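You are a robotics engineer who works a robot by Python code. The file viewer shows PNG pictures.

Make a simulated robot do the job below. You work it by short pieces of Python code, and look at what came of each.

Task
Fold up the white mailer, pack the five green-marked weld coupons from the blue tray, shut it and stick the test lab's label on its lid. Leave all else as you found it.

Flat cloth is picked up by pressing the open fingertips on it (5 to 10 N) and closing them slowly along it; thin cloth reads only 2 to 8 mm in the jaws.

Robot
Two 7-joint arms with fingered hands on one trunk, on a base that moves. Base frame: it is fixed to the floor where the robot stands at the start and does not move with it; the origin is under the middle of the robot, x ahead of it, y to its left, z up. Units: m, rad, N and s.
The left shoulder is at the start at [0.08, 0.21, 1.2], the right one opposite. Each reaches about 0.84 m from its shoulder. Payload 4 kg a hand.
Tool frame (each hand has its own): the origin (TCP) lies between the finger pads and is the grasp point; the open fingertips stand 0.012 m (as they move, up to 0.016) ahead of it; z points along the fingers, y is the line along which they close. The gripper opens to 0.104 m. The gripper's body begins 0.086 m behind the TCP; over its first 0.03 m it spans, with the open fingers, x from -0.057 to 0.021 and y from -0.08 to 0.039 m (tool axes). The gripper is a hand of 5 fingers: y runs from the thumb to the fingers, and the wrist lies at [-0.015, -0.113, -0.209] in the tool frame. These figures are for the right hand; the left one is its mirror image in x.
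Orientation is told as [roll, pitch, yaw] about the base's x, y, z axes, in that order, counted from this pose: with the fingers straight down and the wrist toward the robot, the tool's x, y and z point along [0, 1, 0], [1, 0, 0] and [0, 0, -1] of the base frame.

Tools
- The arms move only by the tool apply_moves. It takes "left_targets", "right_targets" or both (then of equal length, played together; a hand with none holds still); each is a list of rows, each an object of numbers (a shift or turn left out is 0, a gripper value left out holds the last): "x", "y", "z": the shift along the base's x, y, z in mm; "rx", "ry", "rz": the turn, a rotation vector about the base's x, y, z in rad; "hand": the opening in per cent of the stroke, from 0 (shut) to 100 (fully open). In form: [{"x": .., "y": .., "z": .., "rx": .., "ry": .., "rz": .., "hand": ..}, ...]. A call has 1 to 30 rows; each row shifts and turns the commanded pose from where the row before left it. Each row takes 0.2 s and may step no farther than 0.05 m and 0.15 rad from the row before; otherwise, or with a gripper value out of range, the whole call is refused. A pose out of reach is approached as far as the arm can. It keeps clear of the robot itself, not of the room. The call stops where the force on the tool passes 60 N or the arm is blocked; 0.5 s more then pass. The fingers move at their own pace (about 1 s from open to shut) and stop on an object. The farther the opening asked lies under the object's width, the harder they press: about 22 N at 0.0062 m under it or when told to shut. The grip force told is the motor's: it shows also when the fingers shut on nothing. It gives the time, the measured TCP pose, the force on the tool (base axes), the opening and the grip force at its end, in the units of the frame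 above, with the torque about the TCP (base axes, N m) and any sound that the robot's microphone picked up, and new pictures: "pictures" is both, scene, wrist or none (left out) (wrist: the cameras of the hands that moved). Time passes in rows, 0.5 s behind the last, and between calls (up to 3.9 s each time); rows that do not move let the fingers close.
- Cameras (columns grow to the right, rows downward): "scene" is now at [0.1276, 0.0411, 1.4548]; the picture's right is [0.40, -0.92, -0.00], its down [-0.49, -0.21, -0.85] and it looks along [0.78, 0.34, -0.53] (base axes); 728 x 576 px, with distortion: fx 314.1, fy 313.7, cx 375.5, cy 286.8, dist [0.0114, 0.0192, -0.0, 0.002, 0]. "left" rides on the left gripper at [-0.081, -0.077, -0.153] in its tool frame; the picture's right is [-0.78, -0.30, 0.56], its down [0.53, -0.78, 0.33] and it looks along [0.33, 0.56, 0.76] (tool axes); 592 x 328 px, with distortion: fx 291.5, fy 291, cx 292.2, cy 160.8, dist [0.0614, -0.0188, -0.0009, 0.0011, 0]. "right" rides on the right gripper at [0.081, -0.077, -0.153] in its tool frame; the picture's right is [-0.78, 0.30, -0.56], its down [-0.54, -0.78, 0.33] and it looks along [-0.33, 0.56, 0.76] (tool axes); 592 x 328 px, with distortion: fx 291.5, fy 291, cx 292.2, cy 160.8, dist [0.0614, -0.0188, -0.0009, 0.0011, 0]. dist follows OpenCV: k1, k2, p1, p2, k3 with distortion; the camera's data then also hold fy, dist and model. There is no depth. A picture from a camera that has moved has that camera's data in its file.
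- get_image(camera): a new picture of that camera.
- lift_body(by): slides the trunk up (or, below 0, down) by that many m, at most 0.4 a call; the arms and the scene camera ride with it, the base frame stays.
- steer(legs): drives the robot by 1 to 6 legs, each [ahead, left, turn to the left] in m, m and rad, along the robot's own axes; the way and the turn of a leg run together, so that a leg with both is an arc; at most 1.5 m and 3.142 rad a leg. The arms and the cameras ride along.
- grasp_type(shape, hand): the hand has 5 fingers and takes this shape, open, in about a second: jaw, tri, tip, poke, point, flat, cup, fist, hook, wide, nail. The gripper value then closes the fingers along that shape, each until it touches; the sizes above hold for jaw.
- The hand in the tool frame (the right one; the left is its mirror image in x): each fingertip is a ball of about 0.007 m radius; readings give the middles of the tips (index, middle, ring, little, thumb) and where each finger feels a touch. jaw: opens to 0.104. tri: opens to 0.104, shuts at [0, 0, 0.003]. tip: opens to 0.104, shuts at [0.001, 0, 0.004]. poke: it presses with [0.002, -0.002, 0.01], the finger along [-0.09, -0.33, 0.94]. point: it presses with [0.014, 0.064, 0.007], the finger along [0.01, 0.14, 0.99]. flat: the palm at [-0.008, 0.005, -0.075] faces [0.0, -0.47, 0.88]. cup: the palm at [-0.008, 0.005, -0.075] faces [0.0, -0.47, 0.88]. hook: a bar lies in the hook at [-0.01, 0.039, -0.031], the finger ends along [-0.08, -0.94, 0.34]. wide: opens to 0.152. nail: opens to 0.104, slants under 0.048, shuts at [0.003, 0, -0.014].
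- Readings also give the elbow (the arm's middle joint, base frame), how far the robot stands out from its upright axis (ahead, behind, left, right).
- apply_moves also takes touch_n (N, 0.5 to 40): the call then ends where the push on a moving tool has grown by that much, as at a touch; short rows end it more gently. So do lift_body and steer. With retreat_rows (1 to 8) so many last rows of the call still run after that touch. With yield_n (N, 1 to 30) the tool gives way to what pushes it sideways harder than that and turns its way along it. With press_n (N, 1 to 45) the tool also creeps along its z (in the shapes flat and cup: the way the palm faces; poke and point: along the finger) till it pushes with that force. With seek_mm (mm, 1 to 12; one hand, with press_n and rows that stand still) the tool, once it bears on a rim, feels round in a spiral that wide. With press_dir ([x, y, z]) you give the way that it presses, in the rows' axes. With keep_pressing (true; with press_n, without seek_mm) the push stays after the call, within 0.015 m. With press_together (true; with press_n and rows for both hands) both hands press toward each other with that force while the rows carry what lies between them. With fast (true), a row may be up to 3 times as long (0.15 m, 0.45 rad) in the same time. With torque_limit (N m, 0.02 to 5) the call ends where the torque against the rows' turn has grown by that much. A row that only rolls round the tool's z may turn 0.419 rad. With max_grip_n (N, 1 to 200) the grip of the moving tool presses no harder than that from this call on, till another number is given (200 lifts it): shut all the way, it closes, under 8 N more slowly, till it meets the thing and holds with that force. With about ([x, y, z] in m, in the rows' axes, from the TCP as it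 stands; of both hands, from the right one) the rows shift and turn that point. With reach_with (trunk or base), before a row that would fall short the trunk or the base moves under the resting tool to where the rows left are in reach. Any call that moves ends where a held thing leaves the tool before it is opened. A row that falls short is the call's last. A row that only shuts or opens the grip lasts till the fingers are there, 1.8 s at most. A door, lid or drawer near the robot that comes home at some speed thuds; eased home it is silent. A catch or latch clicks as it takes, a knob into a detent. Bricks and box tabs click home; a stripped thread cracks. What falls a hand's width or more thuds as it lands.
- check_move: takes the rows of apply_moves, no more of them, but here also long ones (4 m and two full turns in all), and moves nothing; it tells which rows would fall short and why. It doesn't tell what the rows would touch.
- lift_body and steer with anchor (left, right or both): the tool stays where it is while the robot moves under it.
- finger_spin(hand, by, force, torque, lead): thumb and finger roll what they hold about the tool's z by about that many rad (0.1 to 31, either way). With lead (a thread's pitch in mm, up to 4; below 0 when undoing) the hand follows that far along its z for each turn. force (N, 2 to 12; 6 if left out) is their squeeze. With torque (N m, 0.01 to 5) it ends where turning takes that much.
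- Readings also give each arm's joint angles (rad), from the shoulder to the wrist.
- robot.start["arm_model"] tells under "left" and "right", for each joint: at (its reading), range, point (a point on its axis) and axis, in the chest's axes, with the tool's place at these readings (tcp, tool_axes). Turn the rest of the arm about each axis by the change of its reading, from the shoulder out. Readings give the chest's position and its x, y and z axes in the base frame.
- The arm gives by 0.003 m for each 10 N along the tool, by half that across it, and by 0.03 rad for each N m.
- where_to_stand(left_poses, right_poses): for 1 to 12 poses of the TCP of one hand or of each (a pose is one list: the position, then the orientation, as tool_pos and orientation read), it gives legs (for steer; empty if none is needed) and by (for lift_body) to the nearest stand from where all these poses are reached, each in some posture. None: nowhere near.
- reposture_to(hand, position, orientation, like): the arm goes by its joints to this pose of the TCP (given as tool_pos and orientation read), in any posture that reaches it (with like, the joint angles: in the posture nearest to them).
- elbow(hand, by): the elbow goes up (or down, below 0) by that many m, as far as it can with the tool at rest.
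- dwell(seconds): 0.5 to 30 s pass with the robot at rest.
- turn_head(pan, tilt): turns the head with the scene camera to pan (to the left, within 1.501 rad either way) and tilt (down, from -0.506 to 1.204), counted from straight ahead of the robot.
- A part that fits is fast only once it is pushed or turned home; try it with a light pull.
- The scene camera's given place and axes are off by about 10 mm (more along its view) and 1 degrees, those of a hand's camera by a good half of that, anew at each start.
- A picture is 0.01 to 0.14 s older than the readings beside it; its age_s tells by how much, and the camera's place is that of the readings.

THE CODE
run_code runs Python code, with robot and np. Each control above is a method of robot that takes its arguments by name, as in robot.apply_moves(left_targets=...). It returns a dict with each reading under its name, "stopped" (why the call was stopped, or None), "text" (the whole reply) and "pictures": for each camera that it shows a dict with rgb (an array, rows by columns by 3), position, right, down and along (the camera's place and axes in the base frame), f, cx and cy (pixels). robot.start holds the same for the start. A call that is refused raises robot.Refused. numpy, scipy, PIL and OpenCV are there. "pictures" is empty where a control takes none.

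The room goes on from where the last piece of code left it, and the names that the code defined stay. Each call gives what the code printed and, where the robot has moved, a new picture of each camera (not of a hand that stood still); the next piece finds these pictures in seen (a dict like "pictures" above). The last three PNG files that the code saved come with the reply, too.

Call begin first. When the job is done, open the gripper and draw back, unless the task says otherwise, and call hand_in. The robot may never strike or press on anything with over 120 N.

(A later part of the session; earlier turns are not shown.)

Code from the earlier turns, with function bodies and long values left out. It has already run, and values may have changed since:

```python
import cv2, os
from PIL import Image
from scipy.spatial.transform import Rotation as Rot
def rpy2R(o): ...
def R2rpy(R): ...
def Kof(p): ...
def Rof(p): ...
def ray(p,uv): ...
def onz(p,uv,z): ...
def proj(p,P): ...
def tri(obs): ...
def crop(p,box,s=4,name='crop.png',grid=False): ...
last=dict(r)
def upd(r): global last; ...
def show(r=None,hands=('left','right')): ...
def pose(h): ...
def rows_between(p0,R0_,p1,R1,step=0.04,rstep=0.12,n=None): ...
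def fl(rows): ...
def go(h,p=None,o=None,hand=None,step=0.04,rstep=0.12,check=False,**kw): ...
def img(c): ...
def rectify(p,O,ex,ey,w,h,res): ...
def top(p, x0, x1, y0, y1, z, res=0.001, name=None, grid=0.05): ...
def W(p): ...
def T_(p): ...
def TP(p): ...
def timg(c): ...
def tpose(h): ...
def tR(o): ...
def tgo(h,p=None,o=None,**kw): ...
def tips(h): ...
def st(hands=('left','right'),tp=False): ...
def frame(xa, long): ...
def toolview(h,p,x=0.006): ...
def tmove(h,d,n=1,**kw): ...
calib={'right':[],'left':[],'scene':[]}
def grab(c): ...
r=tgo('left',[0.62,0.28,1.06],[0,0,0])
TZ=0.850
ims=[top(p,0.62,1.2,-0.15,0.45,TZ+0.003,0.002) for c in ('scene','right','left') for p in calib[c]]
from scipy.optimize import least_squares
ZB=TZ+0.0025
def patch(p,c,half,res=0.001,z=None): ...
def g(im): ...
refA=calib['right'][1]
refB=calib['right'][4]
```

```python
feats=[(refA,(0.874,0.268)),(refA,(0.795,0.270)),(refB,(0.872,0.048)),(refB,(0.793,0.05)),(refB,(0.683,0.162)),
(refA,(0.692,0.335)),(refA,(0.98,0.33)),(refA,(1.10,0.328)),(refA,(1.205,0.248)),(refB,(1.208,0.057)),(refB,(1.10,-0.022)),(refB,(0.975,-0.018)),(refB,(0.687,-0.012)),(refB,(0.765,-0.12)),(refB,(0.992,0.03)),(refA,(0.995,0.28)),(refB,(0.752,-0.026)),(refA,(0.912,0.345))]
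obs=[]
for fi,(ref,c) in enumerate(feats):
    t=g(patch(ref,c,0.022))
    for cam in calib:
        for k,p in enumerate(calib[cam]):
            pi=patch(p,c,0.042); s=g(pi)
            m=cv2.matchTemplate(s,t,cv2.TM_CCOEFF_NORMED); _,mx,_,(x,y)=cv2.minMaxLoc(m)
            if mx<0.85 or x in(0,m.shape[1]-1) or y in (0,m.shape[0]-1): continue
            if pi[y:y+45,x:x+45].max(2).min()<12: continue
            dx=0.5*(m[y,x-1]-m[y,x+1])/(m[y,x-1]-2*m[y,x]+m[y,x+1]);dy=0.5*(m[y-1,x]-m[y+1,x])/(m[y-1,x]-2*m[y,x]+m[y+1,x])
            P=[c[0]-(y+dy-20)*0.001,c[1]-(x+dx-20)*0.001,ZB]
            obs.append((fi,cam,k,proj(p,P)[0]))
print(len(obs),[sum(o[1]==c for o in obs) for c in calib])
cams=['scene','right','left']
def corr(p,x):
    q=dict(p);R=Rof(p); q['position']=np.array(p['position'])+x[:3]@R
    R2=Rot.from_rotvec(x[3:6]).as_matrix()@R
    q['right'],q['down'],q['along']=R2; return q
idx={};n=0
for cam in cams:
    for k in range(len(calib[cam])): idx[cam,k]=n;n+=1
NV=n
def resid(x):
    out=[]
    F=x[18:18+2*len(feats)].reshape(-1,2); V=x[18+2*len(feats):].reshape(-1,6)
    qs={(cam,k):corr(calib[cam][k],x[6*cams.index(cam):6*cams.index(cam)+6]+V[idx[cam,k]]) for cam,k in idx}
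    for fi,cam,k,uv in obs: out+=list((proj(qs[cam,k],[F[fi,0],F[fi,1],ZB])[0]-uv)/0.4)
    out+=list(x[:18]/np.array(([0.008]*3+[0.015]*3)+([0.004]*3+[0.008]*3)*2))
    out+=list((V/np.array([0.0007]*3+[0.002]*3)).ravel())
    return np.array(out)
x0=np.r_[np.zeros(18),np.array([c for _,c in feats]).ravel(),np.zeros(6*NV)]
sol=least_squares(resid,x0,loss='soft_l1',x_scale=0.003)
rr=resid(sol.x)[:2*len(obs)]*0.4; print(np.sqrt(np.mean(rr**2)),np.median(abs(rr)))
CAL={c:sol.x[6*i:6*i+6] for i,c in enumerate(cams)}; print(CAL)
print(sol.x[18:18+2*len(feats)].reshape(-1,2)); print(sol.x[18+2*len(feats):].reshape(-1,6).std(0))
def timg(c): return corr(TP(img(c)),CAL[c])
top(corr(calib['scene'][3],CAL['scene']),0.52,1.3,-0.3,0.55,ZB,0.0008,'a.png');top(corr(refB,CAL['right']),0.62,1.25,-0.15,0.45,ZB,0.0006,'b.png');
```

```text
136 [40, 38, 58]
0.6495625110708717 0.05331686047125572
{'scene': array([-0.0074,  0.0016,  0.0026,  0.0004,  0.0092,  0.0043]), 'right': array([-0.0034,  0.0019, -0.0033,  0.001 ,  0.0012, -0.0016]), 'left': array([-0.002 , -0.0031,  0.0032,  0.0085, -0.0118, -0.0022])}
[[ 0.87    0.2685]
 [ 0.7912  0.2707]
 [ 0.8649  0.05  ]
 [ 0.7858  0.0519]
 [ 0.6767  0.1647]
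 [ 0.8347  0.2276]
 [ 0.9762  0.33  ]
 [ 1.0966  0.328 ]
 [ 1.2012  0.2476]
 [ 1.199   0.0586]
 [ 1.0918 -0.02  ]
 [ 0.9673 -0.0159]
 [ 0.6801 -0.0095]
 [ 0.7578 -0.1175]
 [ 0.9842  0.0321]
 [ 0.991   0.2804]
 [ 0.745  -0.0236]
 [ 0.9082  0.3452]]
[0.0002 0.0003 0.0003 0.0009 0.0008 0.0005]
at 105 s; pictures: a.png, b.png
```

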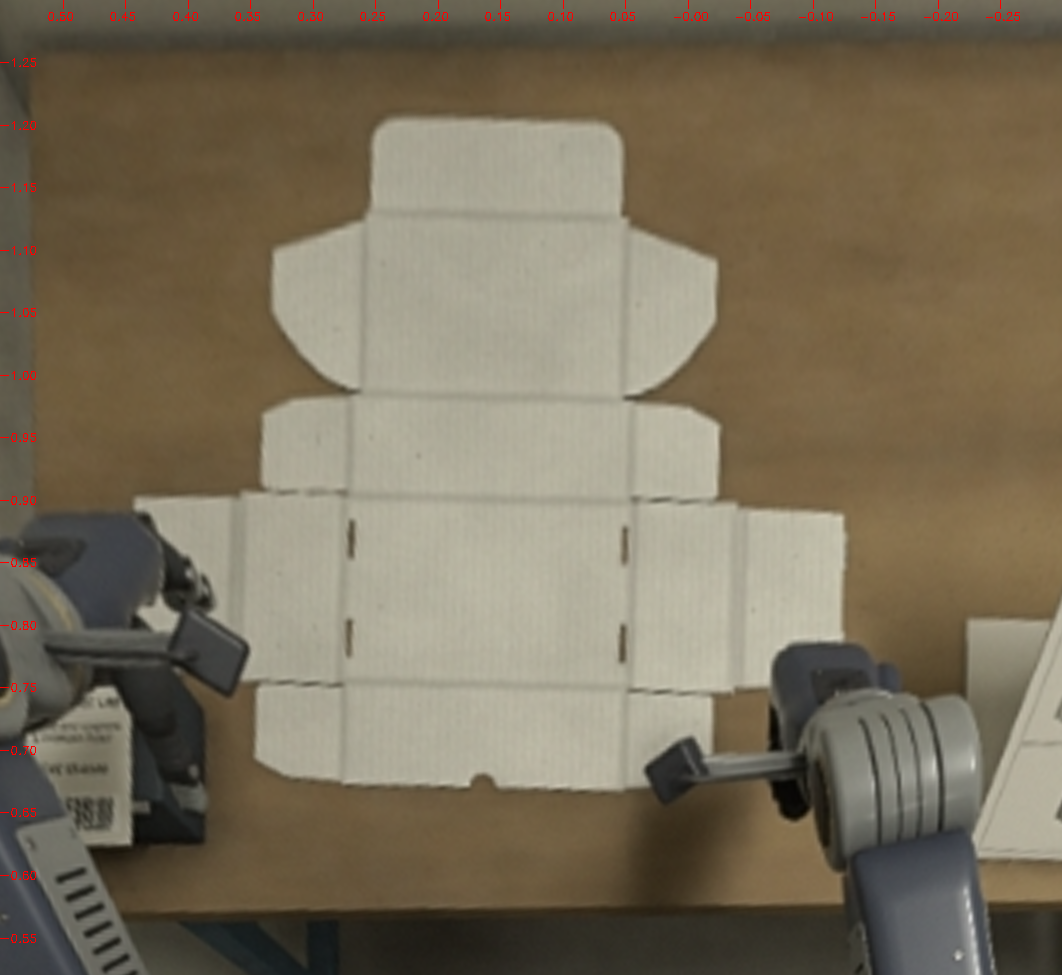

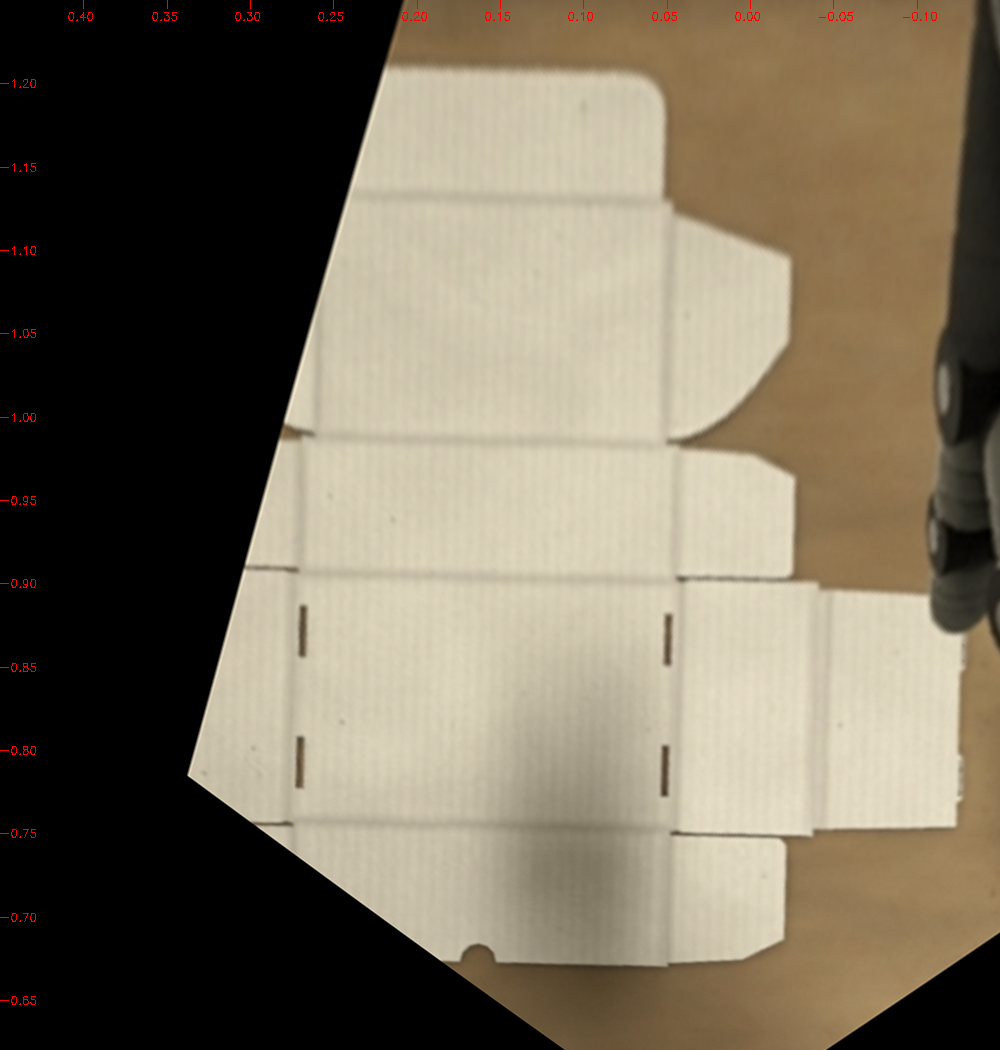

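```python
r=tgo('left',[0.60,0.26,1.12],[0,0,0]); r=tgo('right',[0.60,-0.10,1.12],[0,0,0])
r=upd(robot.steer(legs=[[0.14,0.04,0]])); print(r['stopped'],T_([*r['robot x, y, heading'][:2],0]),r['robot x, y, heading'])
r=upd(robot.lift_body(by=-0.08))
r=upd(robot.turn_head(pan=0.15,tilt=0.95))
st()
# box model: a depth (+u), b lateral (+v), c up
HA=0.075;HB=0.1158;HW=0.081;HE=0.1125;LL=0.146;LH=0.105
def Rx(t): return Rot.from_rotvec([t,0,0]).as_matrix()
def Ry(t): return Rot.from_rotvec([0,t,0]).as_matrix()
def Rz(t): return Rot.from_rotvec([0,0,t]).as_matrix()
def H(R=np.eye(3),t=(0,0,0)):
    M=np.eye(4);M[:3,:3]=R;M[:3,3]=t;return M
box=dict(u=0.829,v=0.1595,yaw=-0.02,z=TZ+0.001,pitch=0,roll=0,F=0,B=0,lid=0,tuck=0,eFL=0,eFR=0,eBL=0,eBR=0,dL=0,dR=0,oL=0,oR=0,sL=0,sR=0,iL=0,iR=0)
def frames(b):
    d=np.radians; M={}
    M['base']=B=H(Rz(b['yaw'])@Ry(b['pitch'])@Rx(b['roll']),(b['u'],b['v'],b['z']))
    M['F']=B@H(Ry(d(b['F'])),(-HA,0,0)); M['B']=B@H(Ry(-d(b['B'])),(HA,0,0))
    M['lid']=M['B']@H(Ry(-d(b['lid'])),(HW,0,0)); M['tuck']=M['lid']@H(Ry(-d(b['tuck'])),(LL,0,0))
    for n,s in (('L',1),('R',-1)):
        M['eF'+n]=M['F']@H(Rx(s*d(b['eF'+n])),(0,s*HE,0)); M['eB'+n]=M['B']@H(Rx(s*d(b['eB'+n])),(0,s*HE,0))
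        M['d'+n]=M['lid']@H(Rx(s*d(b['d'+n])),(0,s*LH,0))
        M['o'+n]=B@H(Rx(s*d(b['o'+n])),(0,s*HB,0)); M['s'+n]=M['o'+n]@H(Rx(s*d(b['s'+n])),(0,s*0.083,0)); M['i'+n]=M['s'+n]@H(Rx(s*d(b['i'+n])),(0,s*0.007,0))
    return M
POLY={'base':[(-HA,-HB),(-HA,HB),(HA,HB),(HA,-HB)],'F':[(0,-HE),(0,HE),(-0.082,HE),(-0.082,0.01),(-0.072,0),(-0.082,-0.01),(-0.082,-HE)],'B':[(0,-HE),(0,HE),(HW,HE),(HW,-HE)],
'lid':[(0,-LH),(0,LH),(LL,LH),(LL,-LH)],'tuck':[(0,-0.101),(0,0.101),(0.06,0.101),(0.072,0.096),(0.076,0.085),(0.076,-0.085),(0.072,-0.096),(0.06,-0.101)]}
for n,s in (('L',1),('R',-1)):
    POLY['eF'+n]=[(-0.003,0),(-0.004,s*0.070),(-0.064,s*0.070),(-0.077,s*0.045),(-0.080,0)]
    POLY['eB'+n]=[(0.002,0),(0.003,s*0.070),(0.063,s*0.070),(0.076,s*0.045),(0.079,0)]
    POLY['d'+n]=[(0.002,0),(0.006,s*0.02),(0.022,s*0.042),(0.062,s*0.074),(0.113,s*0.074),(0.139,0)]
    POLY['o'+n]=[(-0.076,0),(-0.076,s*0.083),(0.076,s*0.083),(0.076,0)]
    POLY['s'+n]=[(-0.072,0),(-0.072,s*0.007),(0.072,s*0.007),(0.072,0)]
    POLY['i'+n]=[(-0.072,0),(-0.069,s*0.078),(0.069,s*0.078),(0.072,0)]
def bp(b,name,pts):
    pts=np.array(pts,float); one=pts.ndim==1; pts=np.atleast_2d(pts)
    if pts.shape[1]==2: pts=np.c_[pts,np.zeros(len(pts))]
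    M=frames(b)[name]; o=pts@M[:3,:3].T+M[:3,3]
    return o[0] if one else o
def edges(b,name,n=8):
    P=bp(b,name,POLY[name]); Q=np.roll(P,-1,0); t=np.linspace(0,1,n)[:,None]
    return [p*(1-t)+q*t for p,q in zip(P,Q)]
def overlay(p,b,s=2,boxc=None,name='ov.png',only=None,grid=0,col=(0,255,255)):
    im=p['rgb']; x0,y0,x1,y1=boxc or (0,0,im.shape[1],im.shape[0])
    c=cv2.resize(np.ascontiguousarray(im[y0:y1,x0:x1]),None,fx=s,fy=s,interpolation=cv2.INTER_CUBIC)
    if b is not None:
      L=[e for k in (only or POLY) for e in edges(b,k)]
      for sa in (1,-1):
        for sb in (1,-1): L.append(bp(b,'base',[(sa*0.024,sb*0.1095),(sa*0.054,sb*0.1095)]))
      for e in L:
        cc=(e-p['position'])@Rof(p).T
        if (cc[:,2]<0.02).any() or (np.hypot(cc[:,0],cc[:,1])/cc[:,2]>1.6).any(): continue
        uv=((proj(p,e)-[x0,y0]+0.5)*s-0.5)
        cv2.polylines(c,[np.round(uv*8).astype(np.int32)],False,col,1,cv2.LINE_AA,3)
    if grid:
        for x in range((x0//grid+1)*grid,x1,grid):
            X=int((x-x0+.5)*s); cv2.line(c,(X,0),(X,8),(255,0,0),1); cv2.putText(c,str(x),(X-12,20),0,0.4,(255,0,0),1)
        for y in range((y0//grid+1)*grid,y1,grid):
            Y=int((y-y0+.5)*s); cv2.line(c,(0,Y),(8,Y),(255,0,0),1); cv2.putText(c,str(y),(10,Y+4),0,0.4,(255,0,0),1)
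    if name: Image.fromarray(c).save(name)
    return c
S=timg('scene'); overlay(S,box,3,(200,160,560,420),'a.png'); overlay(timg('left'),box,2,None,'b.png');
```

```text
None [0.3451 0.079  0.    ] [0.3531, 0.0255, -0.157]
t 110.9 stopped None
left poke p [0.7418 0.2999 1.0417] o [0.    0.    0.003] F [-0.  -0.5  0.9] w 0.0 g 0.0 q [0.829, 0.138, -0.742, 2.276, 0.129, -1.726, 0.005] elb [0.434 0.318 1.018]
right poke p [ 0.741  -0.0581  1.0412] o [ 0.002 -0.004 -0.004] F [ 0.5 -0.4  0.1] w 0.0001 g 0.1 q [0.737, 0.25, -1.093, 2.255, -0.024, -1.765, 0.407] elb [ 0.458 -0.189  1.027]
at 111 s; pictures: scene, right, left, a.png, b.png
```

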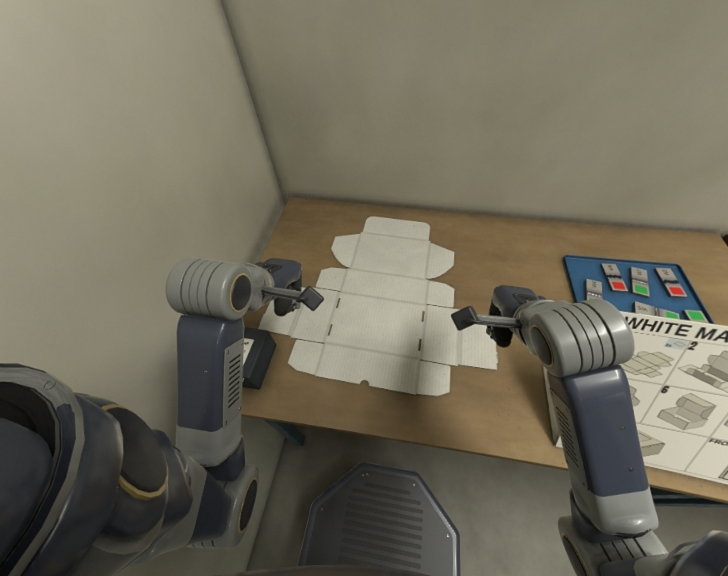

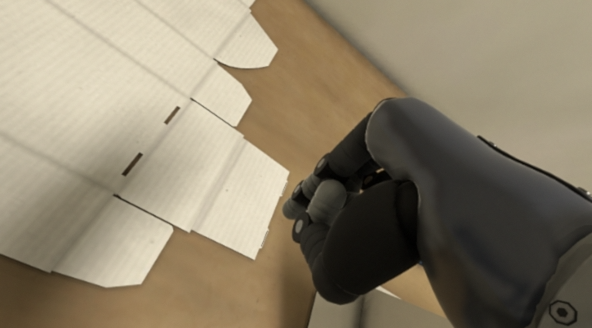

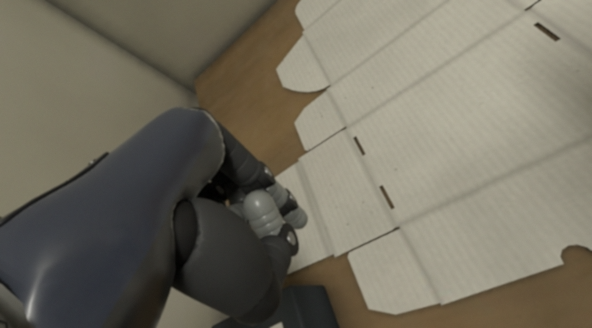

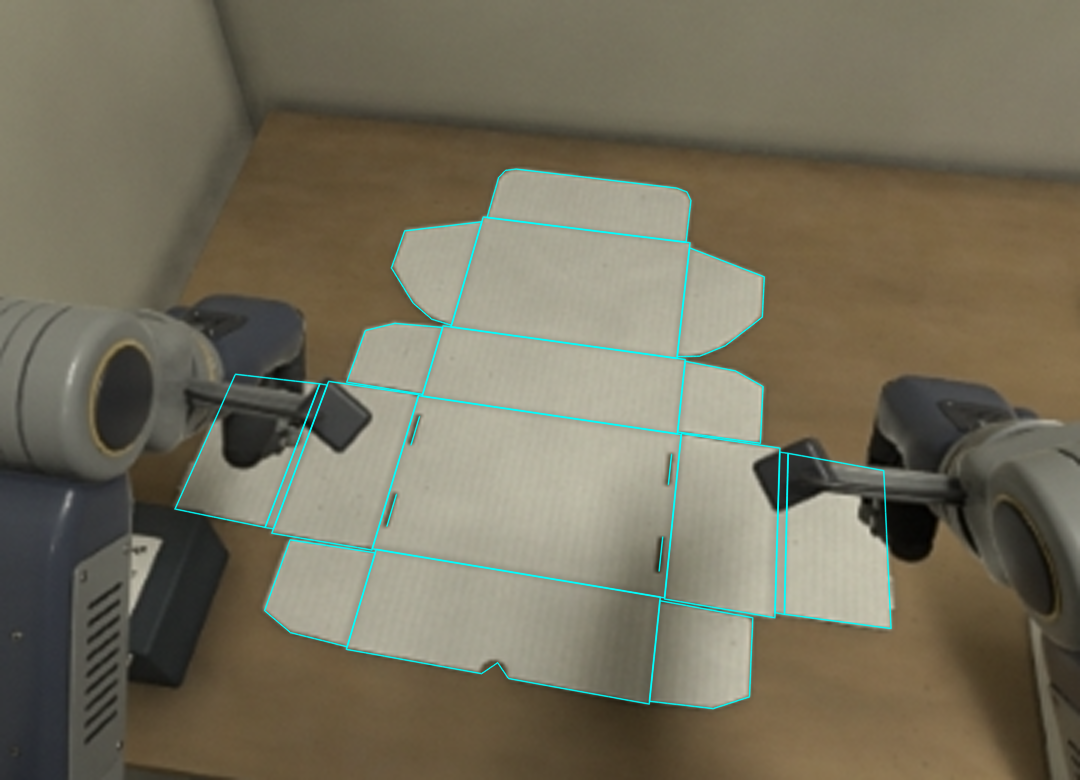

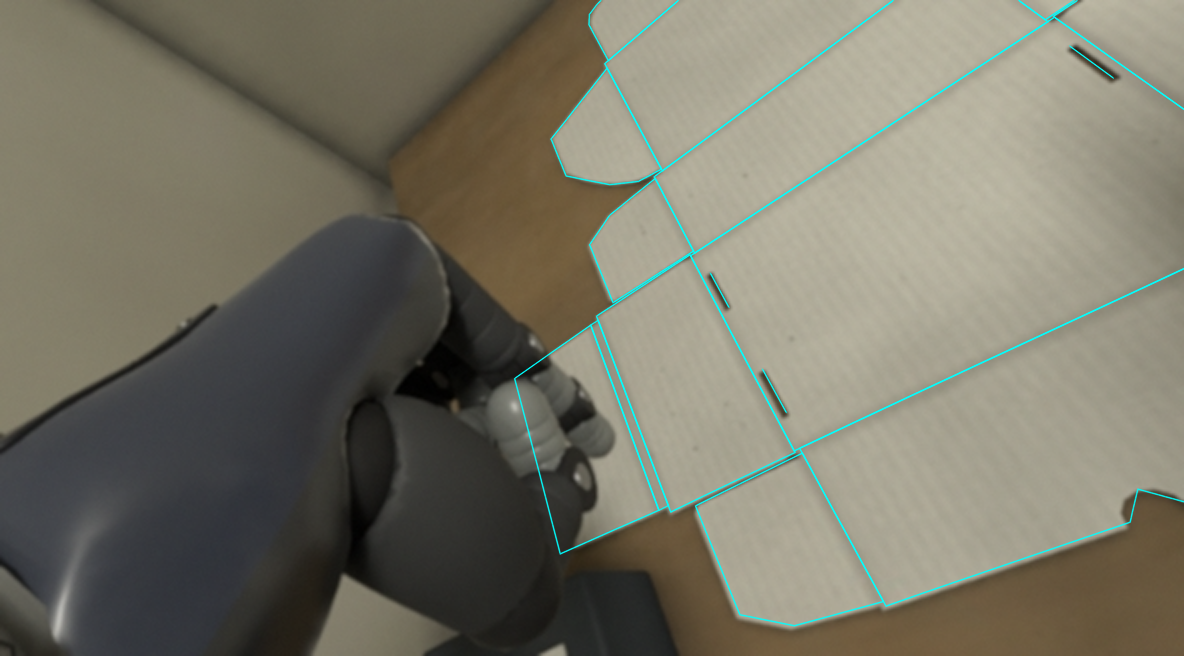

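```python
def at(pt,P,o):  # TCP such that tool point pt lies at P
    return np.array(P,float)-tR(o)@np.array(pt,float)
def shape(h,s,op=None,grip=None):
    if last[h+'_shape']!=s: upd(robot.grasp_type(shape=s,hand=h))
    if op is not None:
        kw={} if grip is None else {'max_grip_n':grip}
        upd(robot.apply_moves(**{h+'_targets':[{'hand':op}]},**kw))
def ft(h,i): return np.array(last[h+'_fingertips'][i])
def press(h,n,rows=8,keep=False,d=(0,0,-1),**kw):
    if keep: kw['keep_pressing']=True
    return upd(robot.apply_moves(**{h+'_targets':[{}]*rows},press_n=n,press_dir=[float(x) for x in W(d)],**kw))
oL=[0,0,-0.4]
r=tgo('left',at(ft('left',0),[0.845,0.24,0.90],oL),oL)
r=tgo('left',at(ft('left',0),[0.845,0.24,0.863],oL),oL,step=0.02)
r=press('left',12,10,keep=True); st(('left',),True)
shape('right','nail',40)
oR=[0,-0.15,0]
print(tgo('right',at(ft('right',4),[0.65,0.075,0.90],oR),oR,check=True))
r=tgo('right',at(ft('right',4),[0.65,0.075,0.93],oR),oR)
r=tgo('right',at(ft('right',4),[0.65,0.075,0.863],oR),oR,step=0.02)
r=press('right',2,10); st(tp=True)
```

```text
t 115.7 stopped None
left poke p [0.8465 0.2429 0.8633] o [ 0.003 -0.01  -0.399] F [ 1.  -0.6 12.3] w 0.0 g 0.1 q [0.703, 0.201, -0.785, 1.527, 0.358, -1.044, -0.361] elb [0.449 0.327 1.024]
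[[0.8446 0.2406 0.8616]
 [0.8457 0.2529 0.9104]
 [0.8499 0.2683 0.918 ]
 [0.8517 0.2805 0.9255]
 [0.8412 0.2385 0.9043]]
   left_mean force : [1.56, -0.91, 11.04]
   left_still pressing with : 12
   left_touch : [[-0.0048, 0.0011, 0.0103], None, None, None, None]
   right_mean force : [-0.14, -0.18, -0.02]
   left joints allow a turn about the tool's z of : [2.793, -3.142]
every row is in reach
right fingertips at the last pose, as now bent (base frame): [[0.711, -0.033, 0.907], [0.674, -0.037, 0.936], [0.667, -0.053, 0.943], [0.663, -0.064, 0.95], [0.655, -0.025, 0.901]]
t 124.6 stopped None
left poke p [0.8433 0.2431 0.8639] o [ 0.001 -0.01  -0.399] F [-2.2 -0.1 12.9] w 0.0 g 0.2 q [0.702, 0.201, -0.784, 1.527, 0.358, -1.047, -0.361] elb [0.449 0.332 1.022]
[[0.8424 0.2415 0.8608]
 [0.8426 0.2531 0.911 ]
 [0.8468 0.2685 0.9186]
 [0.8486 0.2807 0.926 ]
 [0.8381 0.2387 0.9049]]
right nail p [0.6793 0.0736 0.8474] o [-0.001 -0.154  0.003] F [-0.3 -0.7  2.9] w 0.0423 g 0.1 q [0.417, -0.52, -0.93, 1.733, -0.942, -0.759, 0.768] elb [ 0.271 -0.08   1.066]
[[0.7052 0.0748 0.8649]
 [0.6682 0.0648 0.8932]
 [0.6642 0.0485 0.9006]
 [0.662  0.0369 0.9073]
 [0.6473 0.0747 0.8572]]
   left_mean force : [-1.65, -0.17, 12.55]
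   left_still pressing with : 12
   left_touch : [[-0.0048, 0.0027, 0.0107], None, None, None, None]
   right_mean force : [-0.06, -0.02, 0.71]
   right_touch : [None, None, None, None, [-0.0029, -0.0313, -0.0069]]
   right joints allow a turn about the tool's z of : [0.175, -5.061]
at 125 s; pictures: scene, right, left
```

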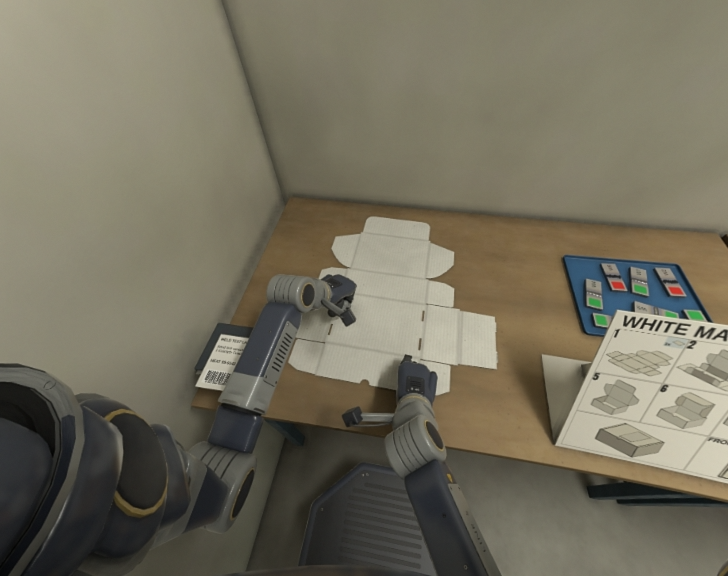

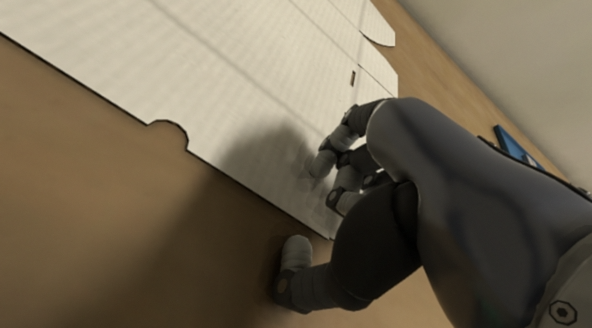

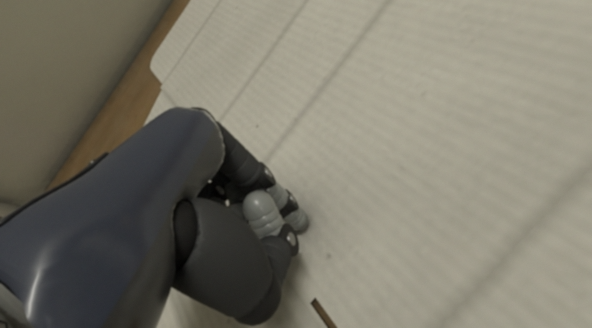

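```python
def brief(h,i=None):
    p,R=tpose(h); print(h,'p',p,'tip',None if i is None else tips(h)[i],'F',np.round(T_(last[h+'_contact_force']),1),'touch',last.get(h+'_touch'),last['stopped'] or '')
for k in range(4):
    r=tmove('right',[0.006,0,0],3,press_n=2,press_dir=[0,0,-1]); brief('right',4)
crop(img('right'),(200,120,400,328),4,'a.png')
```

```text
right p [0.6848 0.0736 0.8476] tip [0.6528 0.0747 0.8574] F [-0.6 -1.3  2.1] touch [None, None, None, None, [-0.0038, -0.0324, -0.0071]] 
right p [0.6913 0.0734 0.8468] tip [0.6593 0.0745 0.8566] F [0.4 0.7 1.1] touch None 
right p [0.6934 0.0729 0.8472] tip [0.6615 0.074  0.8572] F [-4.  -0.2  3.6] touch [None, None, None, None, [-0.0026, -0.029, -0.0073]] 
right p [0.7019 0.0744 0.8478] tip [0.6699 0.0755 0.8577] F [-2.1 -1.1  1.3] touch [None, None, None, None, [-0.0027, -0.0275, -0.007]]
at 129 s; pictures: scene, right, a.png
```

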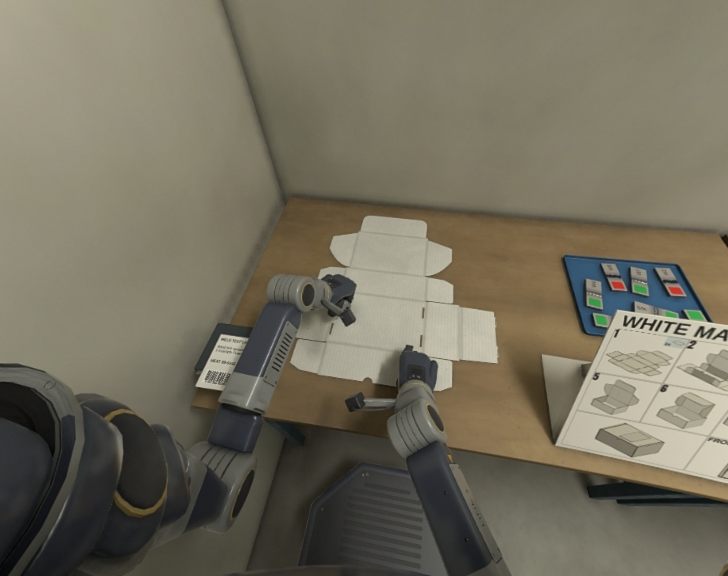

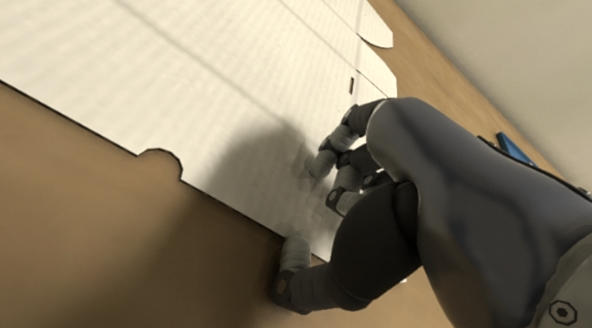

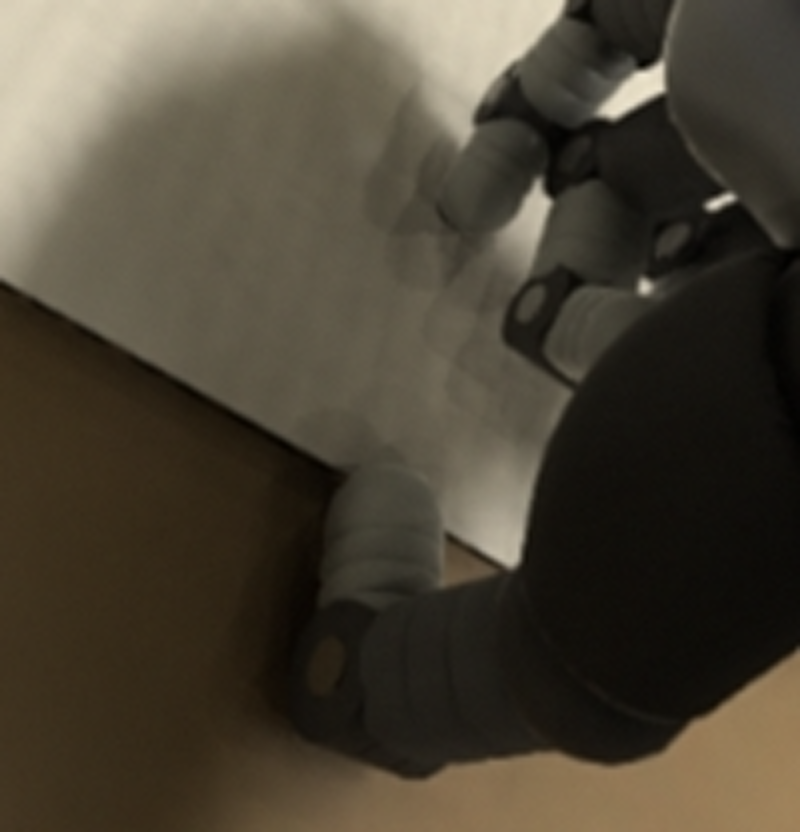

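```python
r=tmove('right',[0.006,0,0.008],8); brief('right',4)
crop(img('right'),(100,100,400,328),3,'a.png')
```

```text
right p [0.709  0.0752 0.8556] tip [0.6784 0.0771 0.8661] F [-0.2 -1.  -0.5] touch None
at 132 s; pictures: scene, right, left, a.png
```

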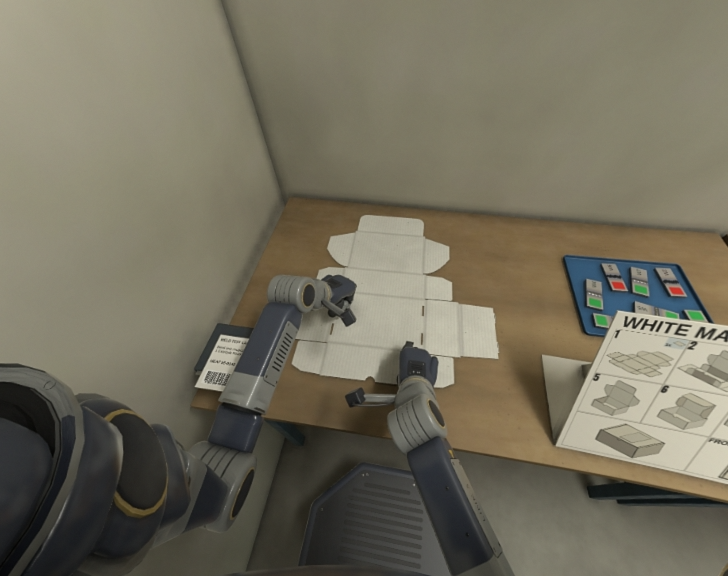

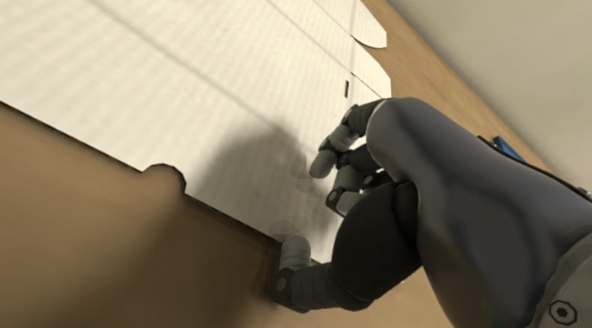

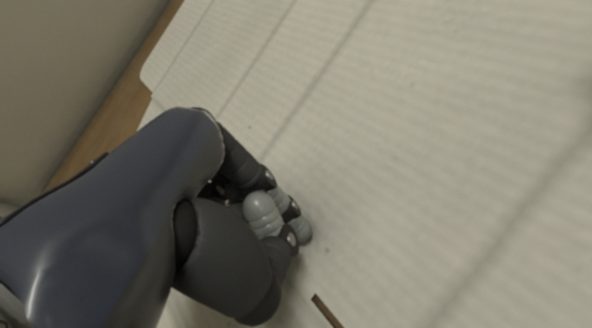

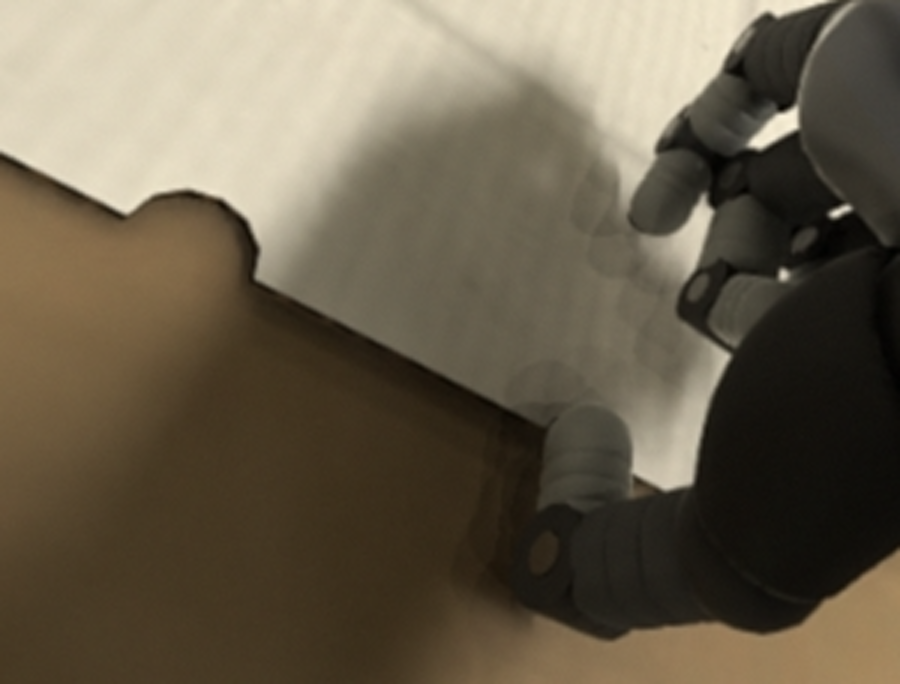

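```python
from matplotlib.path import Path as MPath
```

```text
Traceback (most recent call last):
  File "code22", line 2, in <module>
    from matplotlib.path import Path as MPath
ModuleNotFoundError: No module named 'matplotlib'
at 132 s; pictures: none, as the robot has not moved
```

```python
from scipy.ndimage import map_coordinates
def inpoly(poly,q):
    poly=np.array(poly);x,y=q[:,0],q[:,1];ins=np.zeros(len(q),bool)
    for (x1,y1),(x2,y2) in zip(poly,np.roll(poly,-1,0)):
        if y1!=y2: ins^=((y1>y)!=(y2>y))&(x<(x2-x1)*(y-y1)/(y2-y1)+x1)
    return ins
def visible(b,P,o,M=None):
    M=M or frames(b); vis=np.ones(len(P),bool)
    for k in POLY:
        Mi=np.linalg.inv(M[k]); a=Mi[:3,:3]@o+Mi[:3,3]; Q=P@Mi[:3,:3].T+Mi[:3,3]
        cross=(a[2]*Q[:,2]<0)&(abs(Q[:,2])>0.0025)
        t=a[2]/(a[2]-Q[:,2]+1e-12); X=a+(Q-a)*t[:,None]
        vis&=~(cross&inpoly(POLY[k],X[:,:2]))
    return vis
HINGE={'base':[0,1,2,3],'F':[0,1,6],'B':[0,1,2,3],'lid':[0,1,2,3],'tuck':[0]}
for n in 'LR':
    HINGE['eF'+n]=[4,0];HINGE['eB'+n]=[4,0];HINGE['d'+n]=[5];HINGE['o'+n]=[1,3];HINGE['s'+n]=[0,1,2,3];HINGE['i'+n]=[3]
def samples(only=None,step=0.008,hinges=False):
    out=[]
    for k in (only or POLY):
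        P=np.array(POLY[k]);Q=np.roll(P,-1,0)
        for j,(p,q) in enumerate(zip(P,Q)):
            if j in HINGE[k] and not hinges: continue
            L=np.linalg.norm(q-p)
            if L<0.015: continue
            for t in np.linspace(0.12,0.88,max(2,int(L/step))): out.append((k,p+(q-p)*t,(q-p)/L))
    return out
def spts(b,S):
    M=frames(b); A=np.array([M[k] for k,_,_ in S]); p=np.array([[s[1][0],s[1][1],0,1] for s in S]); d=np.array([[s[2][0],s[2][1],0,0] for s in S])
    return np.einsum('nij,nj->ni',A,p)[:,:3],np.einsum('nij,nj->ni',A,d)[:,:3]
SC=dict(u=0.01,v=0.01,z=0.01,yaw=0.05,pitch=0.05,roll=0.05)
def fitbox(b,params,pics,only=None,ranges=(10,6,4,3,2),thr=3,hinges=False,verbose=True):
    b=dict(b); S=samples(only,hinges=hinges)
    G=[cv2.GaussianBlur(p['rgb'].astype(np.float32),(0,0),0.7) for p in pics]
    for rg in ranges:
        P,D=spts(b,S); mm=[]
        for p,gi in zip(pics,G):
            cc=(P-p['position'])@Rof(p).T
            ok=(cc[:,2]>0.03)&(np.hypot(cc[:,0],cc[:,1])<1.5*cc[:,2])&visible(b,P,np.array(p['position']))
            uv=proj(p,P);t=proj(p,P+D*0.001)-uv;t/=np.linalg.norm(t,axis=1,keepdims=True)+1e-9;n=np.c_[-t[:,1],t[:,0]]
            h,w=gi.shape[:2]; ok&=(uv[:,0]>3)&(uv[:,0]<w-4)&(uv[:,1]>3)&(uv[:,1]<h-4)
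            s=np.arange(-rg-1,rg+1.01,0.25); X=uv[:,None]+n[:,None]*s[None,:,None]
            val=sum(map_coordinates(gi[...,2],[X[...,1]+t[:,1:2]*e,X[...,0]+t[:,0:1]*e],order=1,mode='nearest') for e in (-1.5,0,1.5))/3
            red=map_coordinates(gi[...,0],[X[...,1],X[...,0]],order=1,mode='nearest')
            gr=abs(val[:,4:]-val[:,:-4]); sc=s[2:-2]
            j=(gr*np.exp(-0.5*(sc/(rg*1.0))**2)).argmax(1); gm=gr[np.arange(len(j)),j]
            jj=np.clip(np.c_[j+2-10,j+2+10],0,len(s)-1); mr=red[np.arange(len(j))[:,None],jj].min(1)
            ok&=(gm>thr)&(j>0)&(j<gr.shape[1]-1)&(mr>45)
            mm.append((p,ok,uv+n*sc[j][:,None],n))
        x0=np.array([b[k] for k in params],float); sc_=np.array([SC.get(k,10.) for k in params])
        def res(x):
            bb=dict(b);bb.update(zip(params,x0+x*sc_));Q,_=spts(bb,S)
            return np.concatenate([((proj(p,Q)-m)*n).sum(1)[ok] for p,ok,m,n in mm]+[x*0.5])
        so=least_squares(res,np.zeros(len(params)),loss='cauchy',f_scale=max(0.7,rg/4),diff_step=None)
        b.update(zip(params,[float(v) for v in x0+so.x*sc_]))
    if verbose: print({k:round(b[k],4 if k in SC else 1) for k in params},'n',[int(m[1].sum()) for m in mm],'med',round(float(np.median(abs(so.fun))),2))
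    return b
def allpics(): return [timg(c) for c in ('scene','left','right')]
def ovall(b,pics=None,bc=(230,170,530,430),s=3,only=None,grid=0):
    pics=pics or allpics()
    a=overlay(pics[0],b,s,bc,None,only,grid); l=[overlay(p,b,1.5,None,None,only,grid*2) for p in pics[1:]]
    l=np.vstack(l); hh=max(a.shape[0],l.shape[0])
    pad=lambda x:np.pad(x,((0,hh-x.shape[0]),(0,0),(0,0)))
    Image.fromarray(np.hstack([pad(a),pad(l)])).save('ov.png')
pics=allpics()
box.update(yaw=0.06,u=0.835,v=0.162,z=TZ+0.002)
box=fitbox(box,['u','v','yaw'],pics[:1],only=[k for k in POLY if 'F' not in k])
box=fitbox(box,['u','v','yaw','F'],pics,ranges=(10,8,6,4,3))
ovall(box,pics)
```

```text
{'u': 0.8381, 'v': 0.1582, 'yaw': 0.0378} n [198] med 0.23
{'u': 0.8382, 'v': 0.1585, 'yaw': 0.0392, 'F': 2.4} n [251, 26, 56] med 0.26
at 132 s; pictures: ov.png
```

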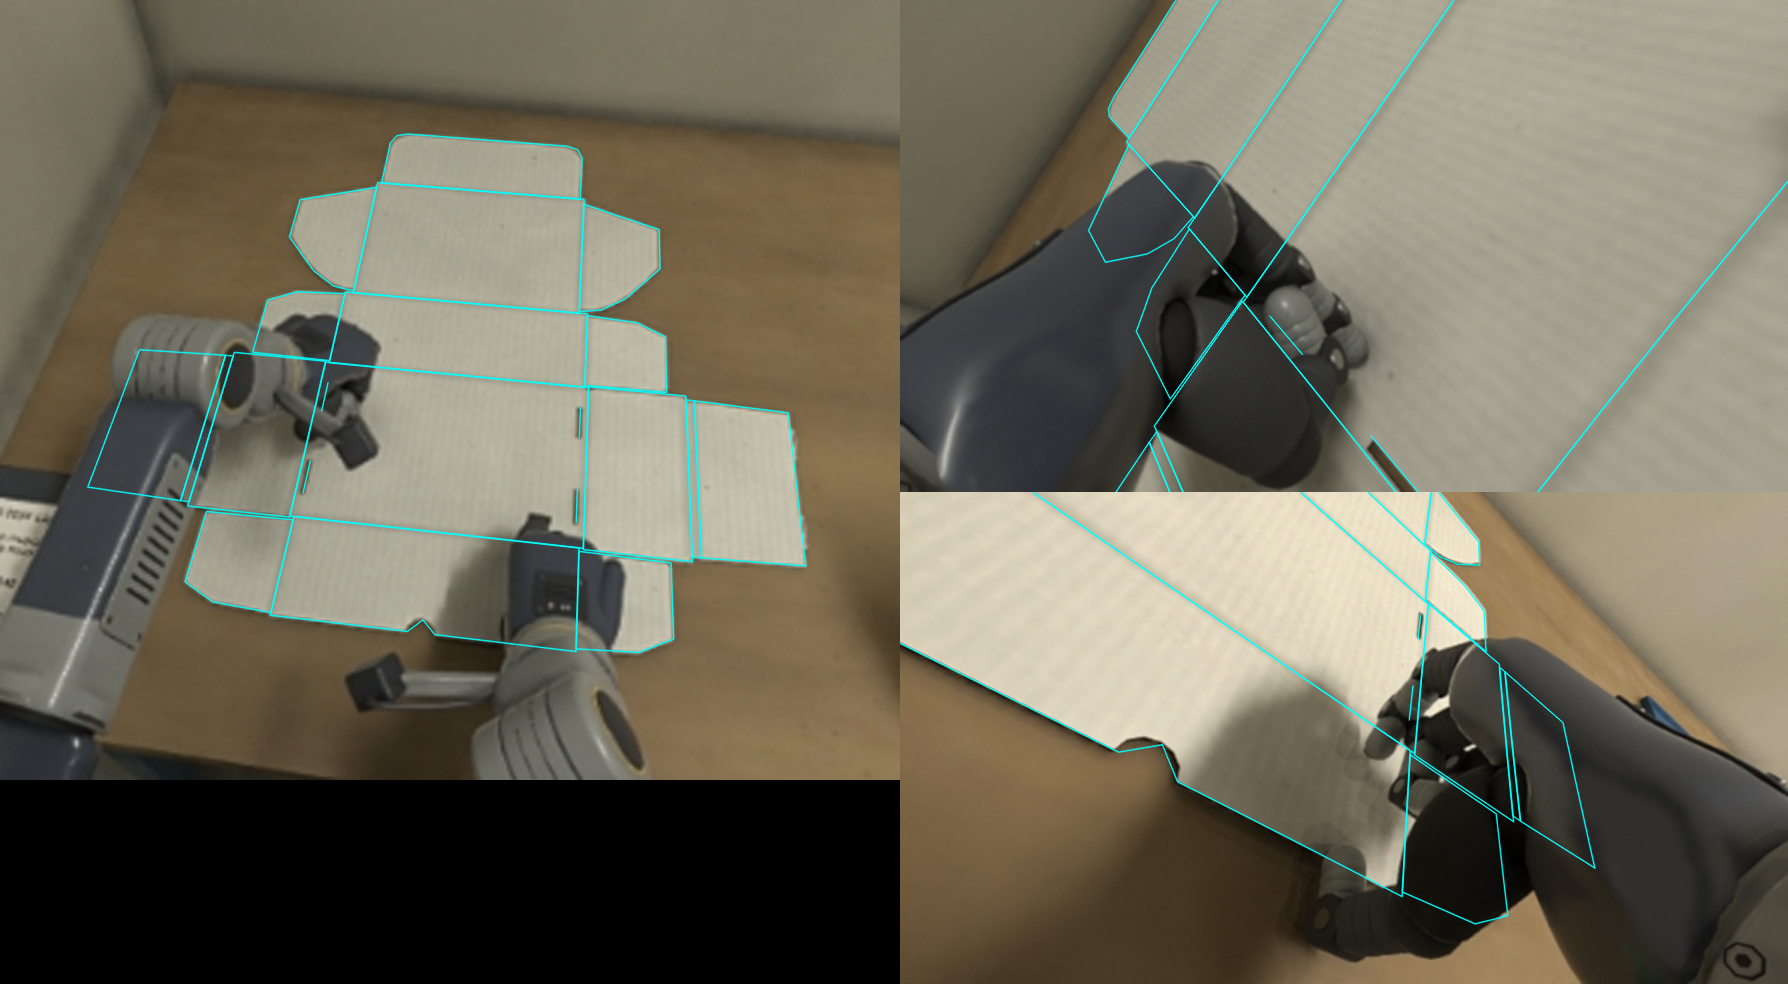

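```python
r=tmove('right',[0.002,0,0.012],8); brief('right',4)
pics=allpics()
box['F']=10
box=fitbox(box,['u','v','yaw','F'],pics,ranges=(12,8,6,4,3))
crop(pics[2],(100,100,400,328),3,'a.png')
```

```text
right p [0.7119 0.0744 0.8679] tip [0.6813 0.0763 0.8784] F [-1.1 -0.3  0. ] touch None 
{'u': 0.8376, 'v': 0.1588, 'yaw': 0.039, 'F': 2.9} n [246, 26, 55] med 0.26
at 134 s; pictures: scene, right, a.png
```

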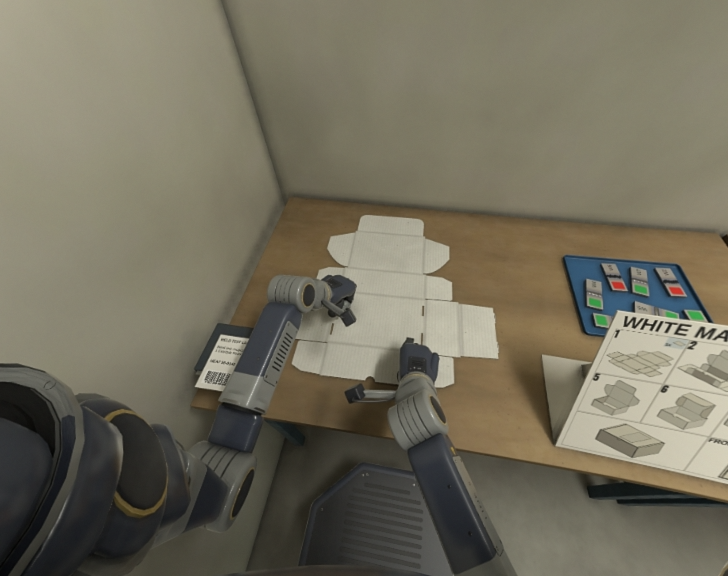

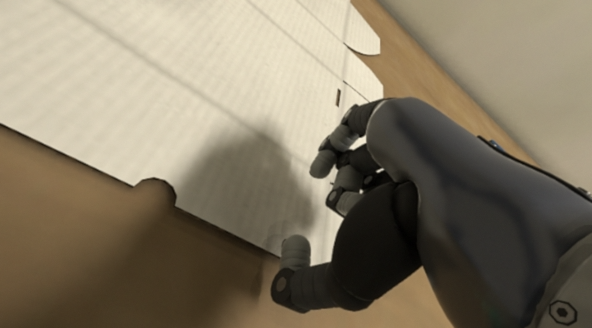

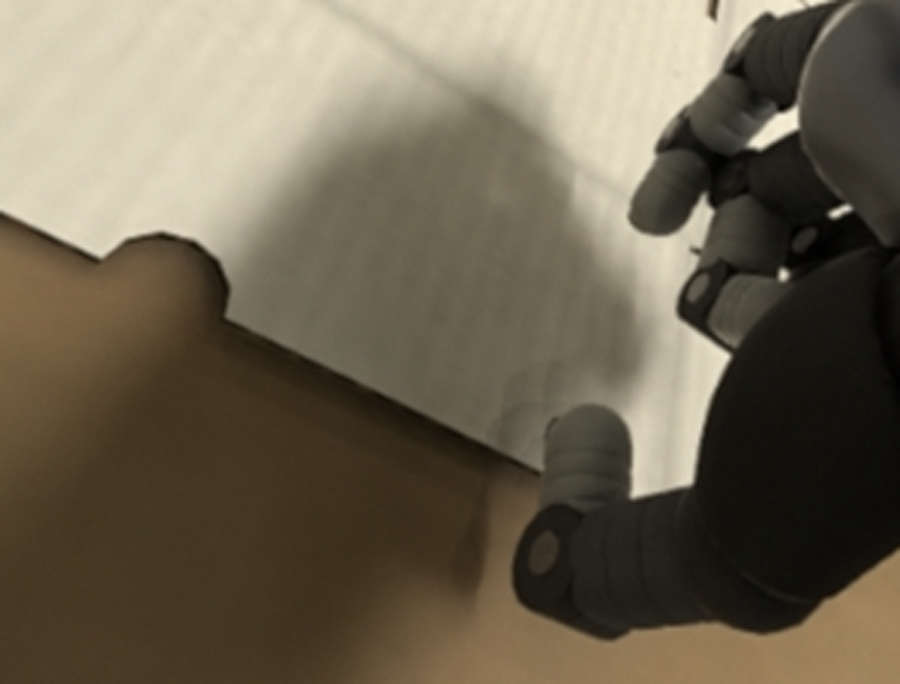

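```python
r=tgo('right',at(ft('right',4),[0.666,0.09,0.875],oR),oR)
r=tgo('right',at(ft('right',4),[0.666,0.09,0.859],oR),oR,step=0.01)
r=press('right',1.5,6); brief('right',4)
r=tmove('right',[0.013,0,0],6,press_n=1.5,press_dir=[0,0,-1]); brief('right',4)
a=img('right')
r=tmove('right',[0.004,0,0.008],6); brief('right',4)
pics=allpics()
box['F']=8
box=fitbox(box,['u','v','yaw','F'],pics,ranges=(12,8,6,4,3))
crop(np.hstack([a['rgb'][100:,150:400],pics[2]['rgb'][100:,150:400]]),(0,0,500,228),3,'a.png')
```

```text
right p [0.6952 0.0861 0.8477] tip [0.6646 0.0882 0.8583] F [-2.2  0.4  4.7] touch [None, None, None, None, [-0.0029, -0.0313, -0.0068]] 
right p [0.7077 0.0872 0.8472] tip [0.6758 0.0895 0.8572] F [-2.9 -1.   2.3] touch [None, None, None, None, [-0.0008, -0.0292, -0.0083]] 
right p [0.7113 0.0852 0.8548] tip [0.6796 0.0867 0.8656] F [-4.4 -1.5 -0.9] touch [None, None, None, None, [-0.0025, -0.0249, -0.0069]] 
{'u': 0.8405, 'v': 0.1587, 'yaw': 0.0607, 'F': 5.7} n [248, 28, 62] med 0.33
at 140 s; pictures: scene, right, a.png
```

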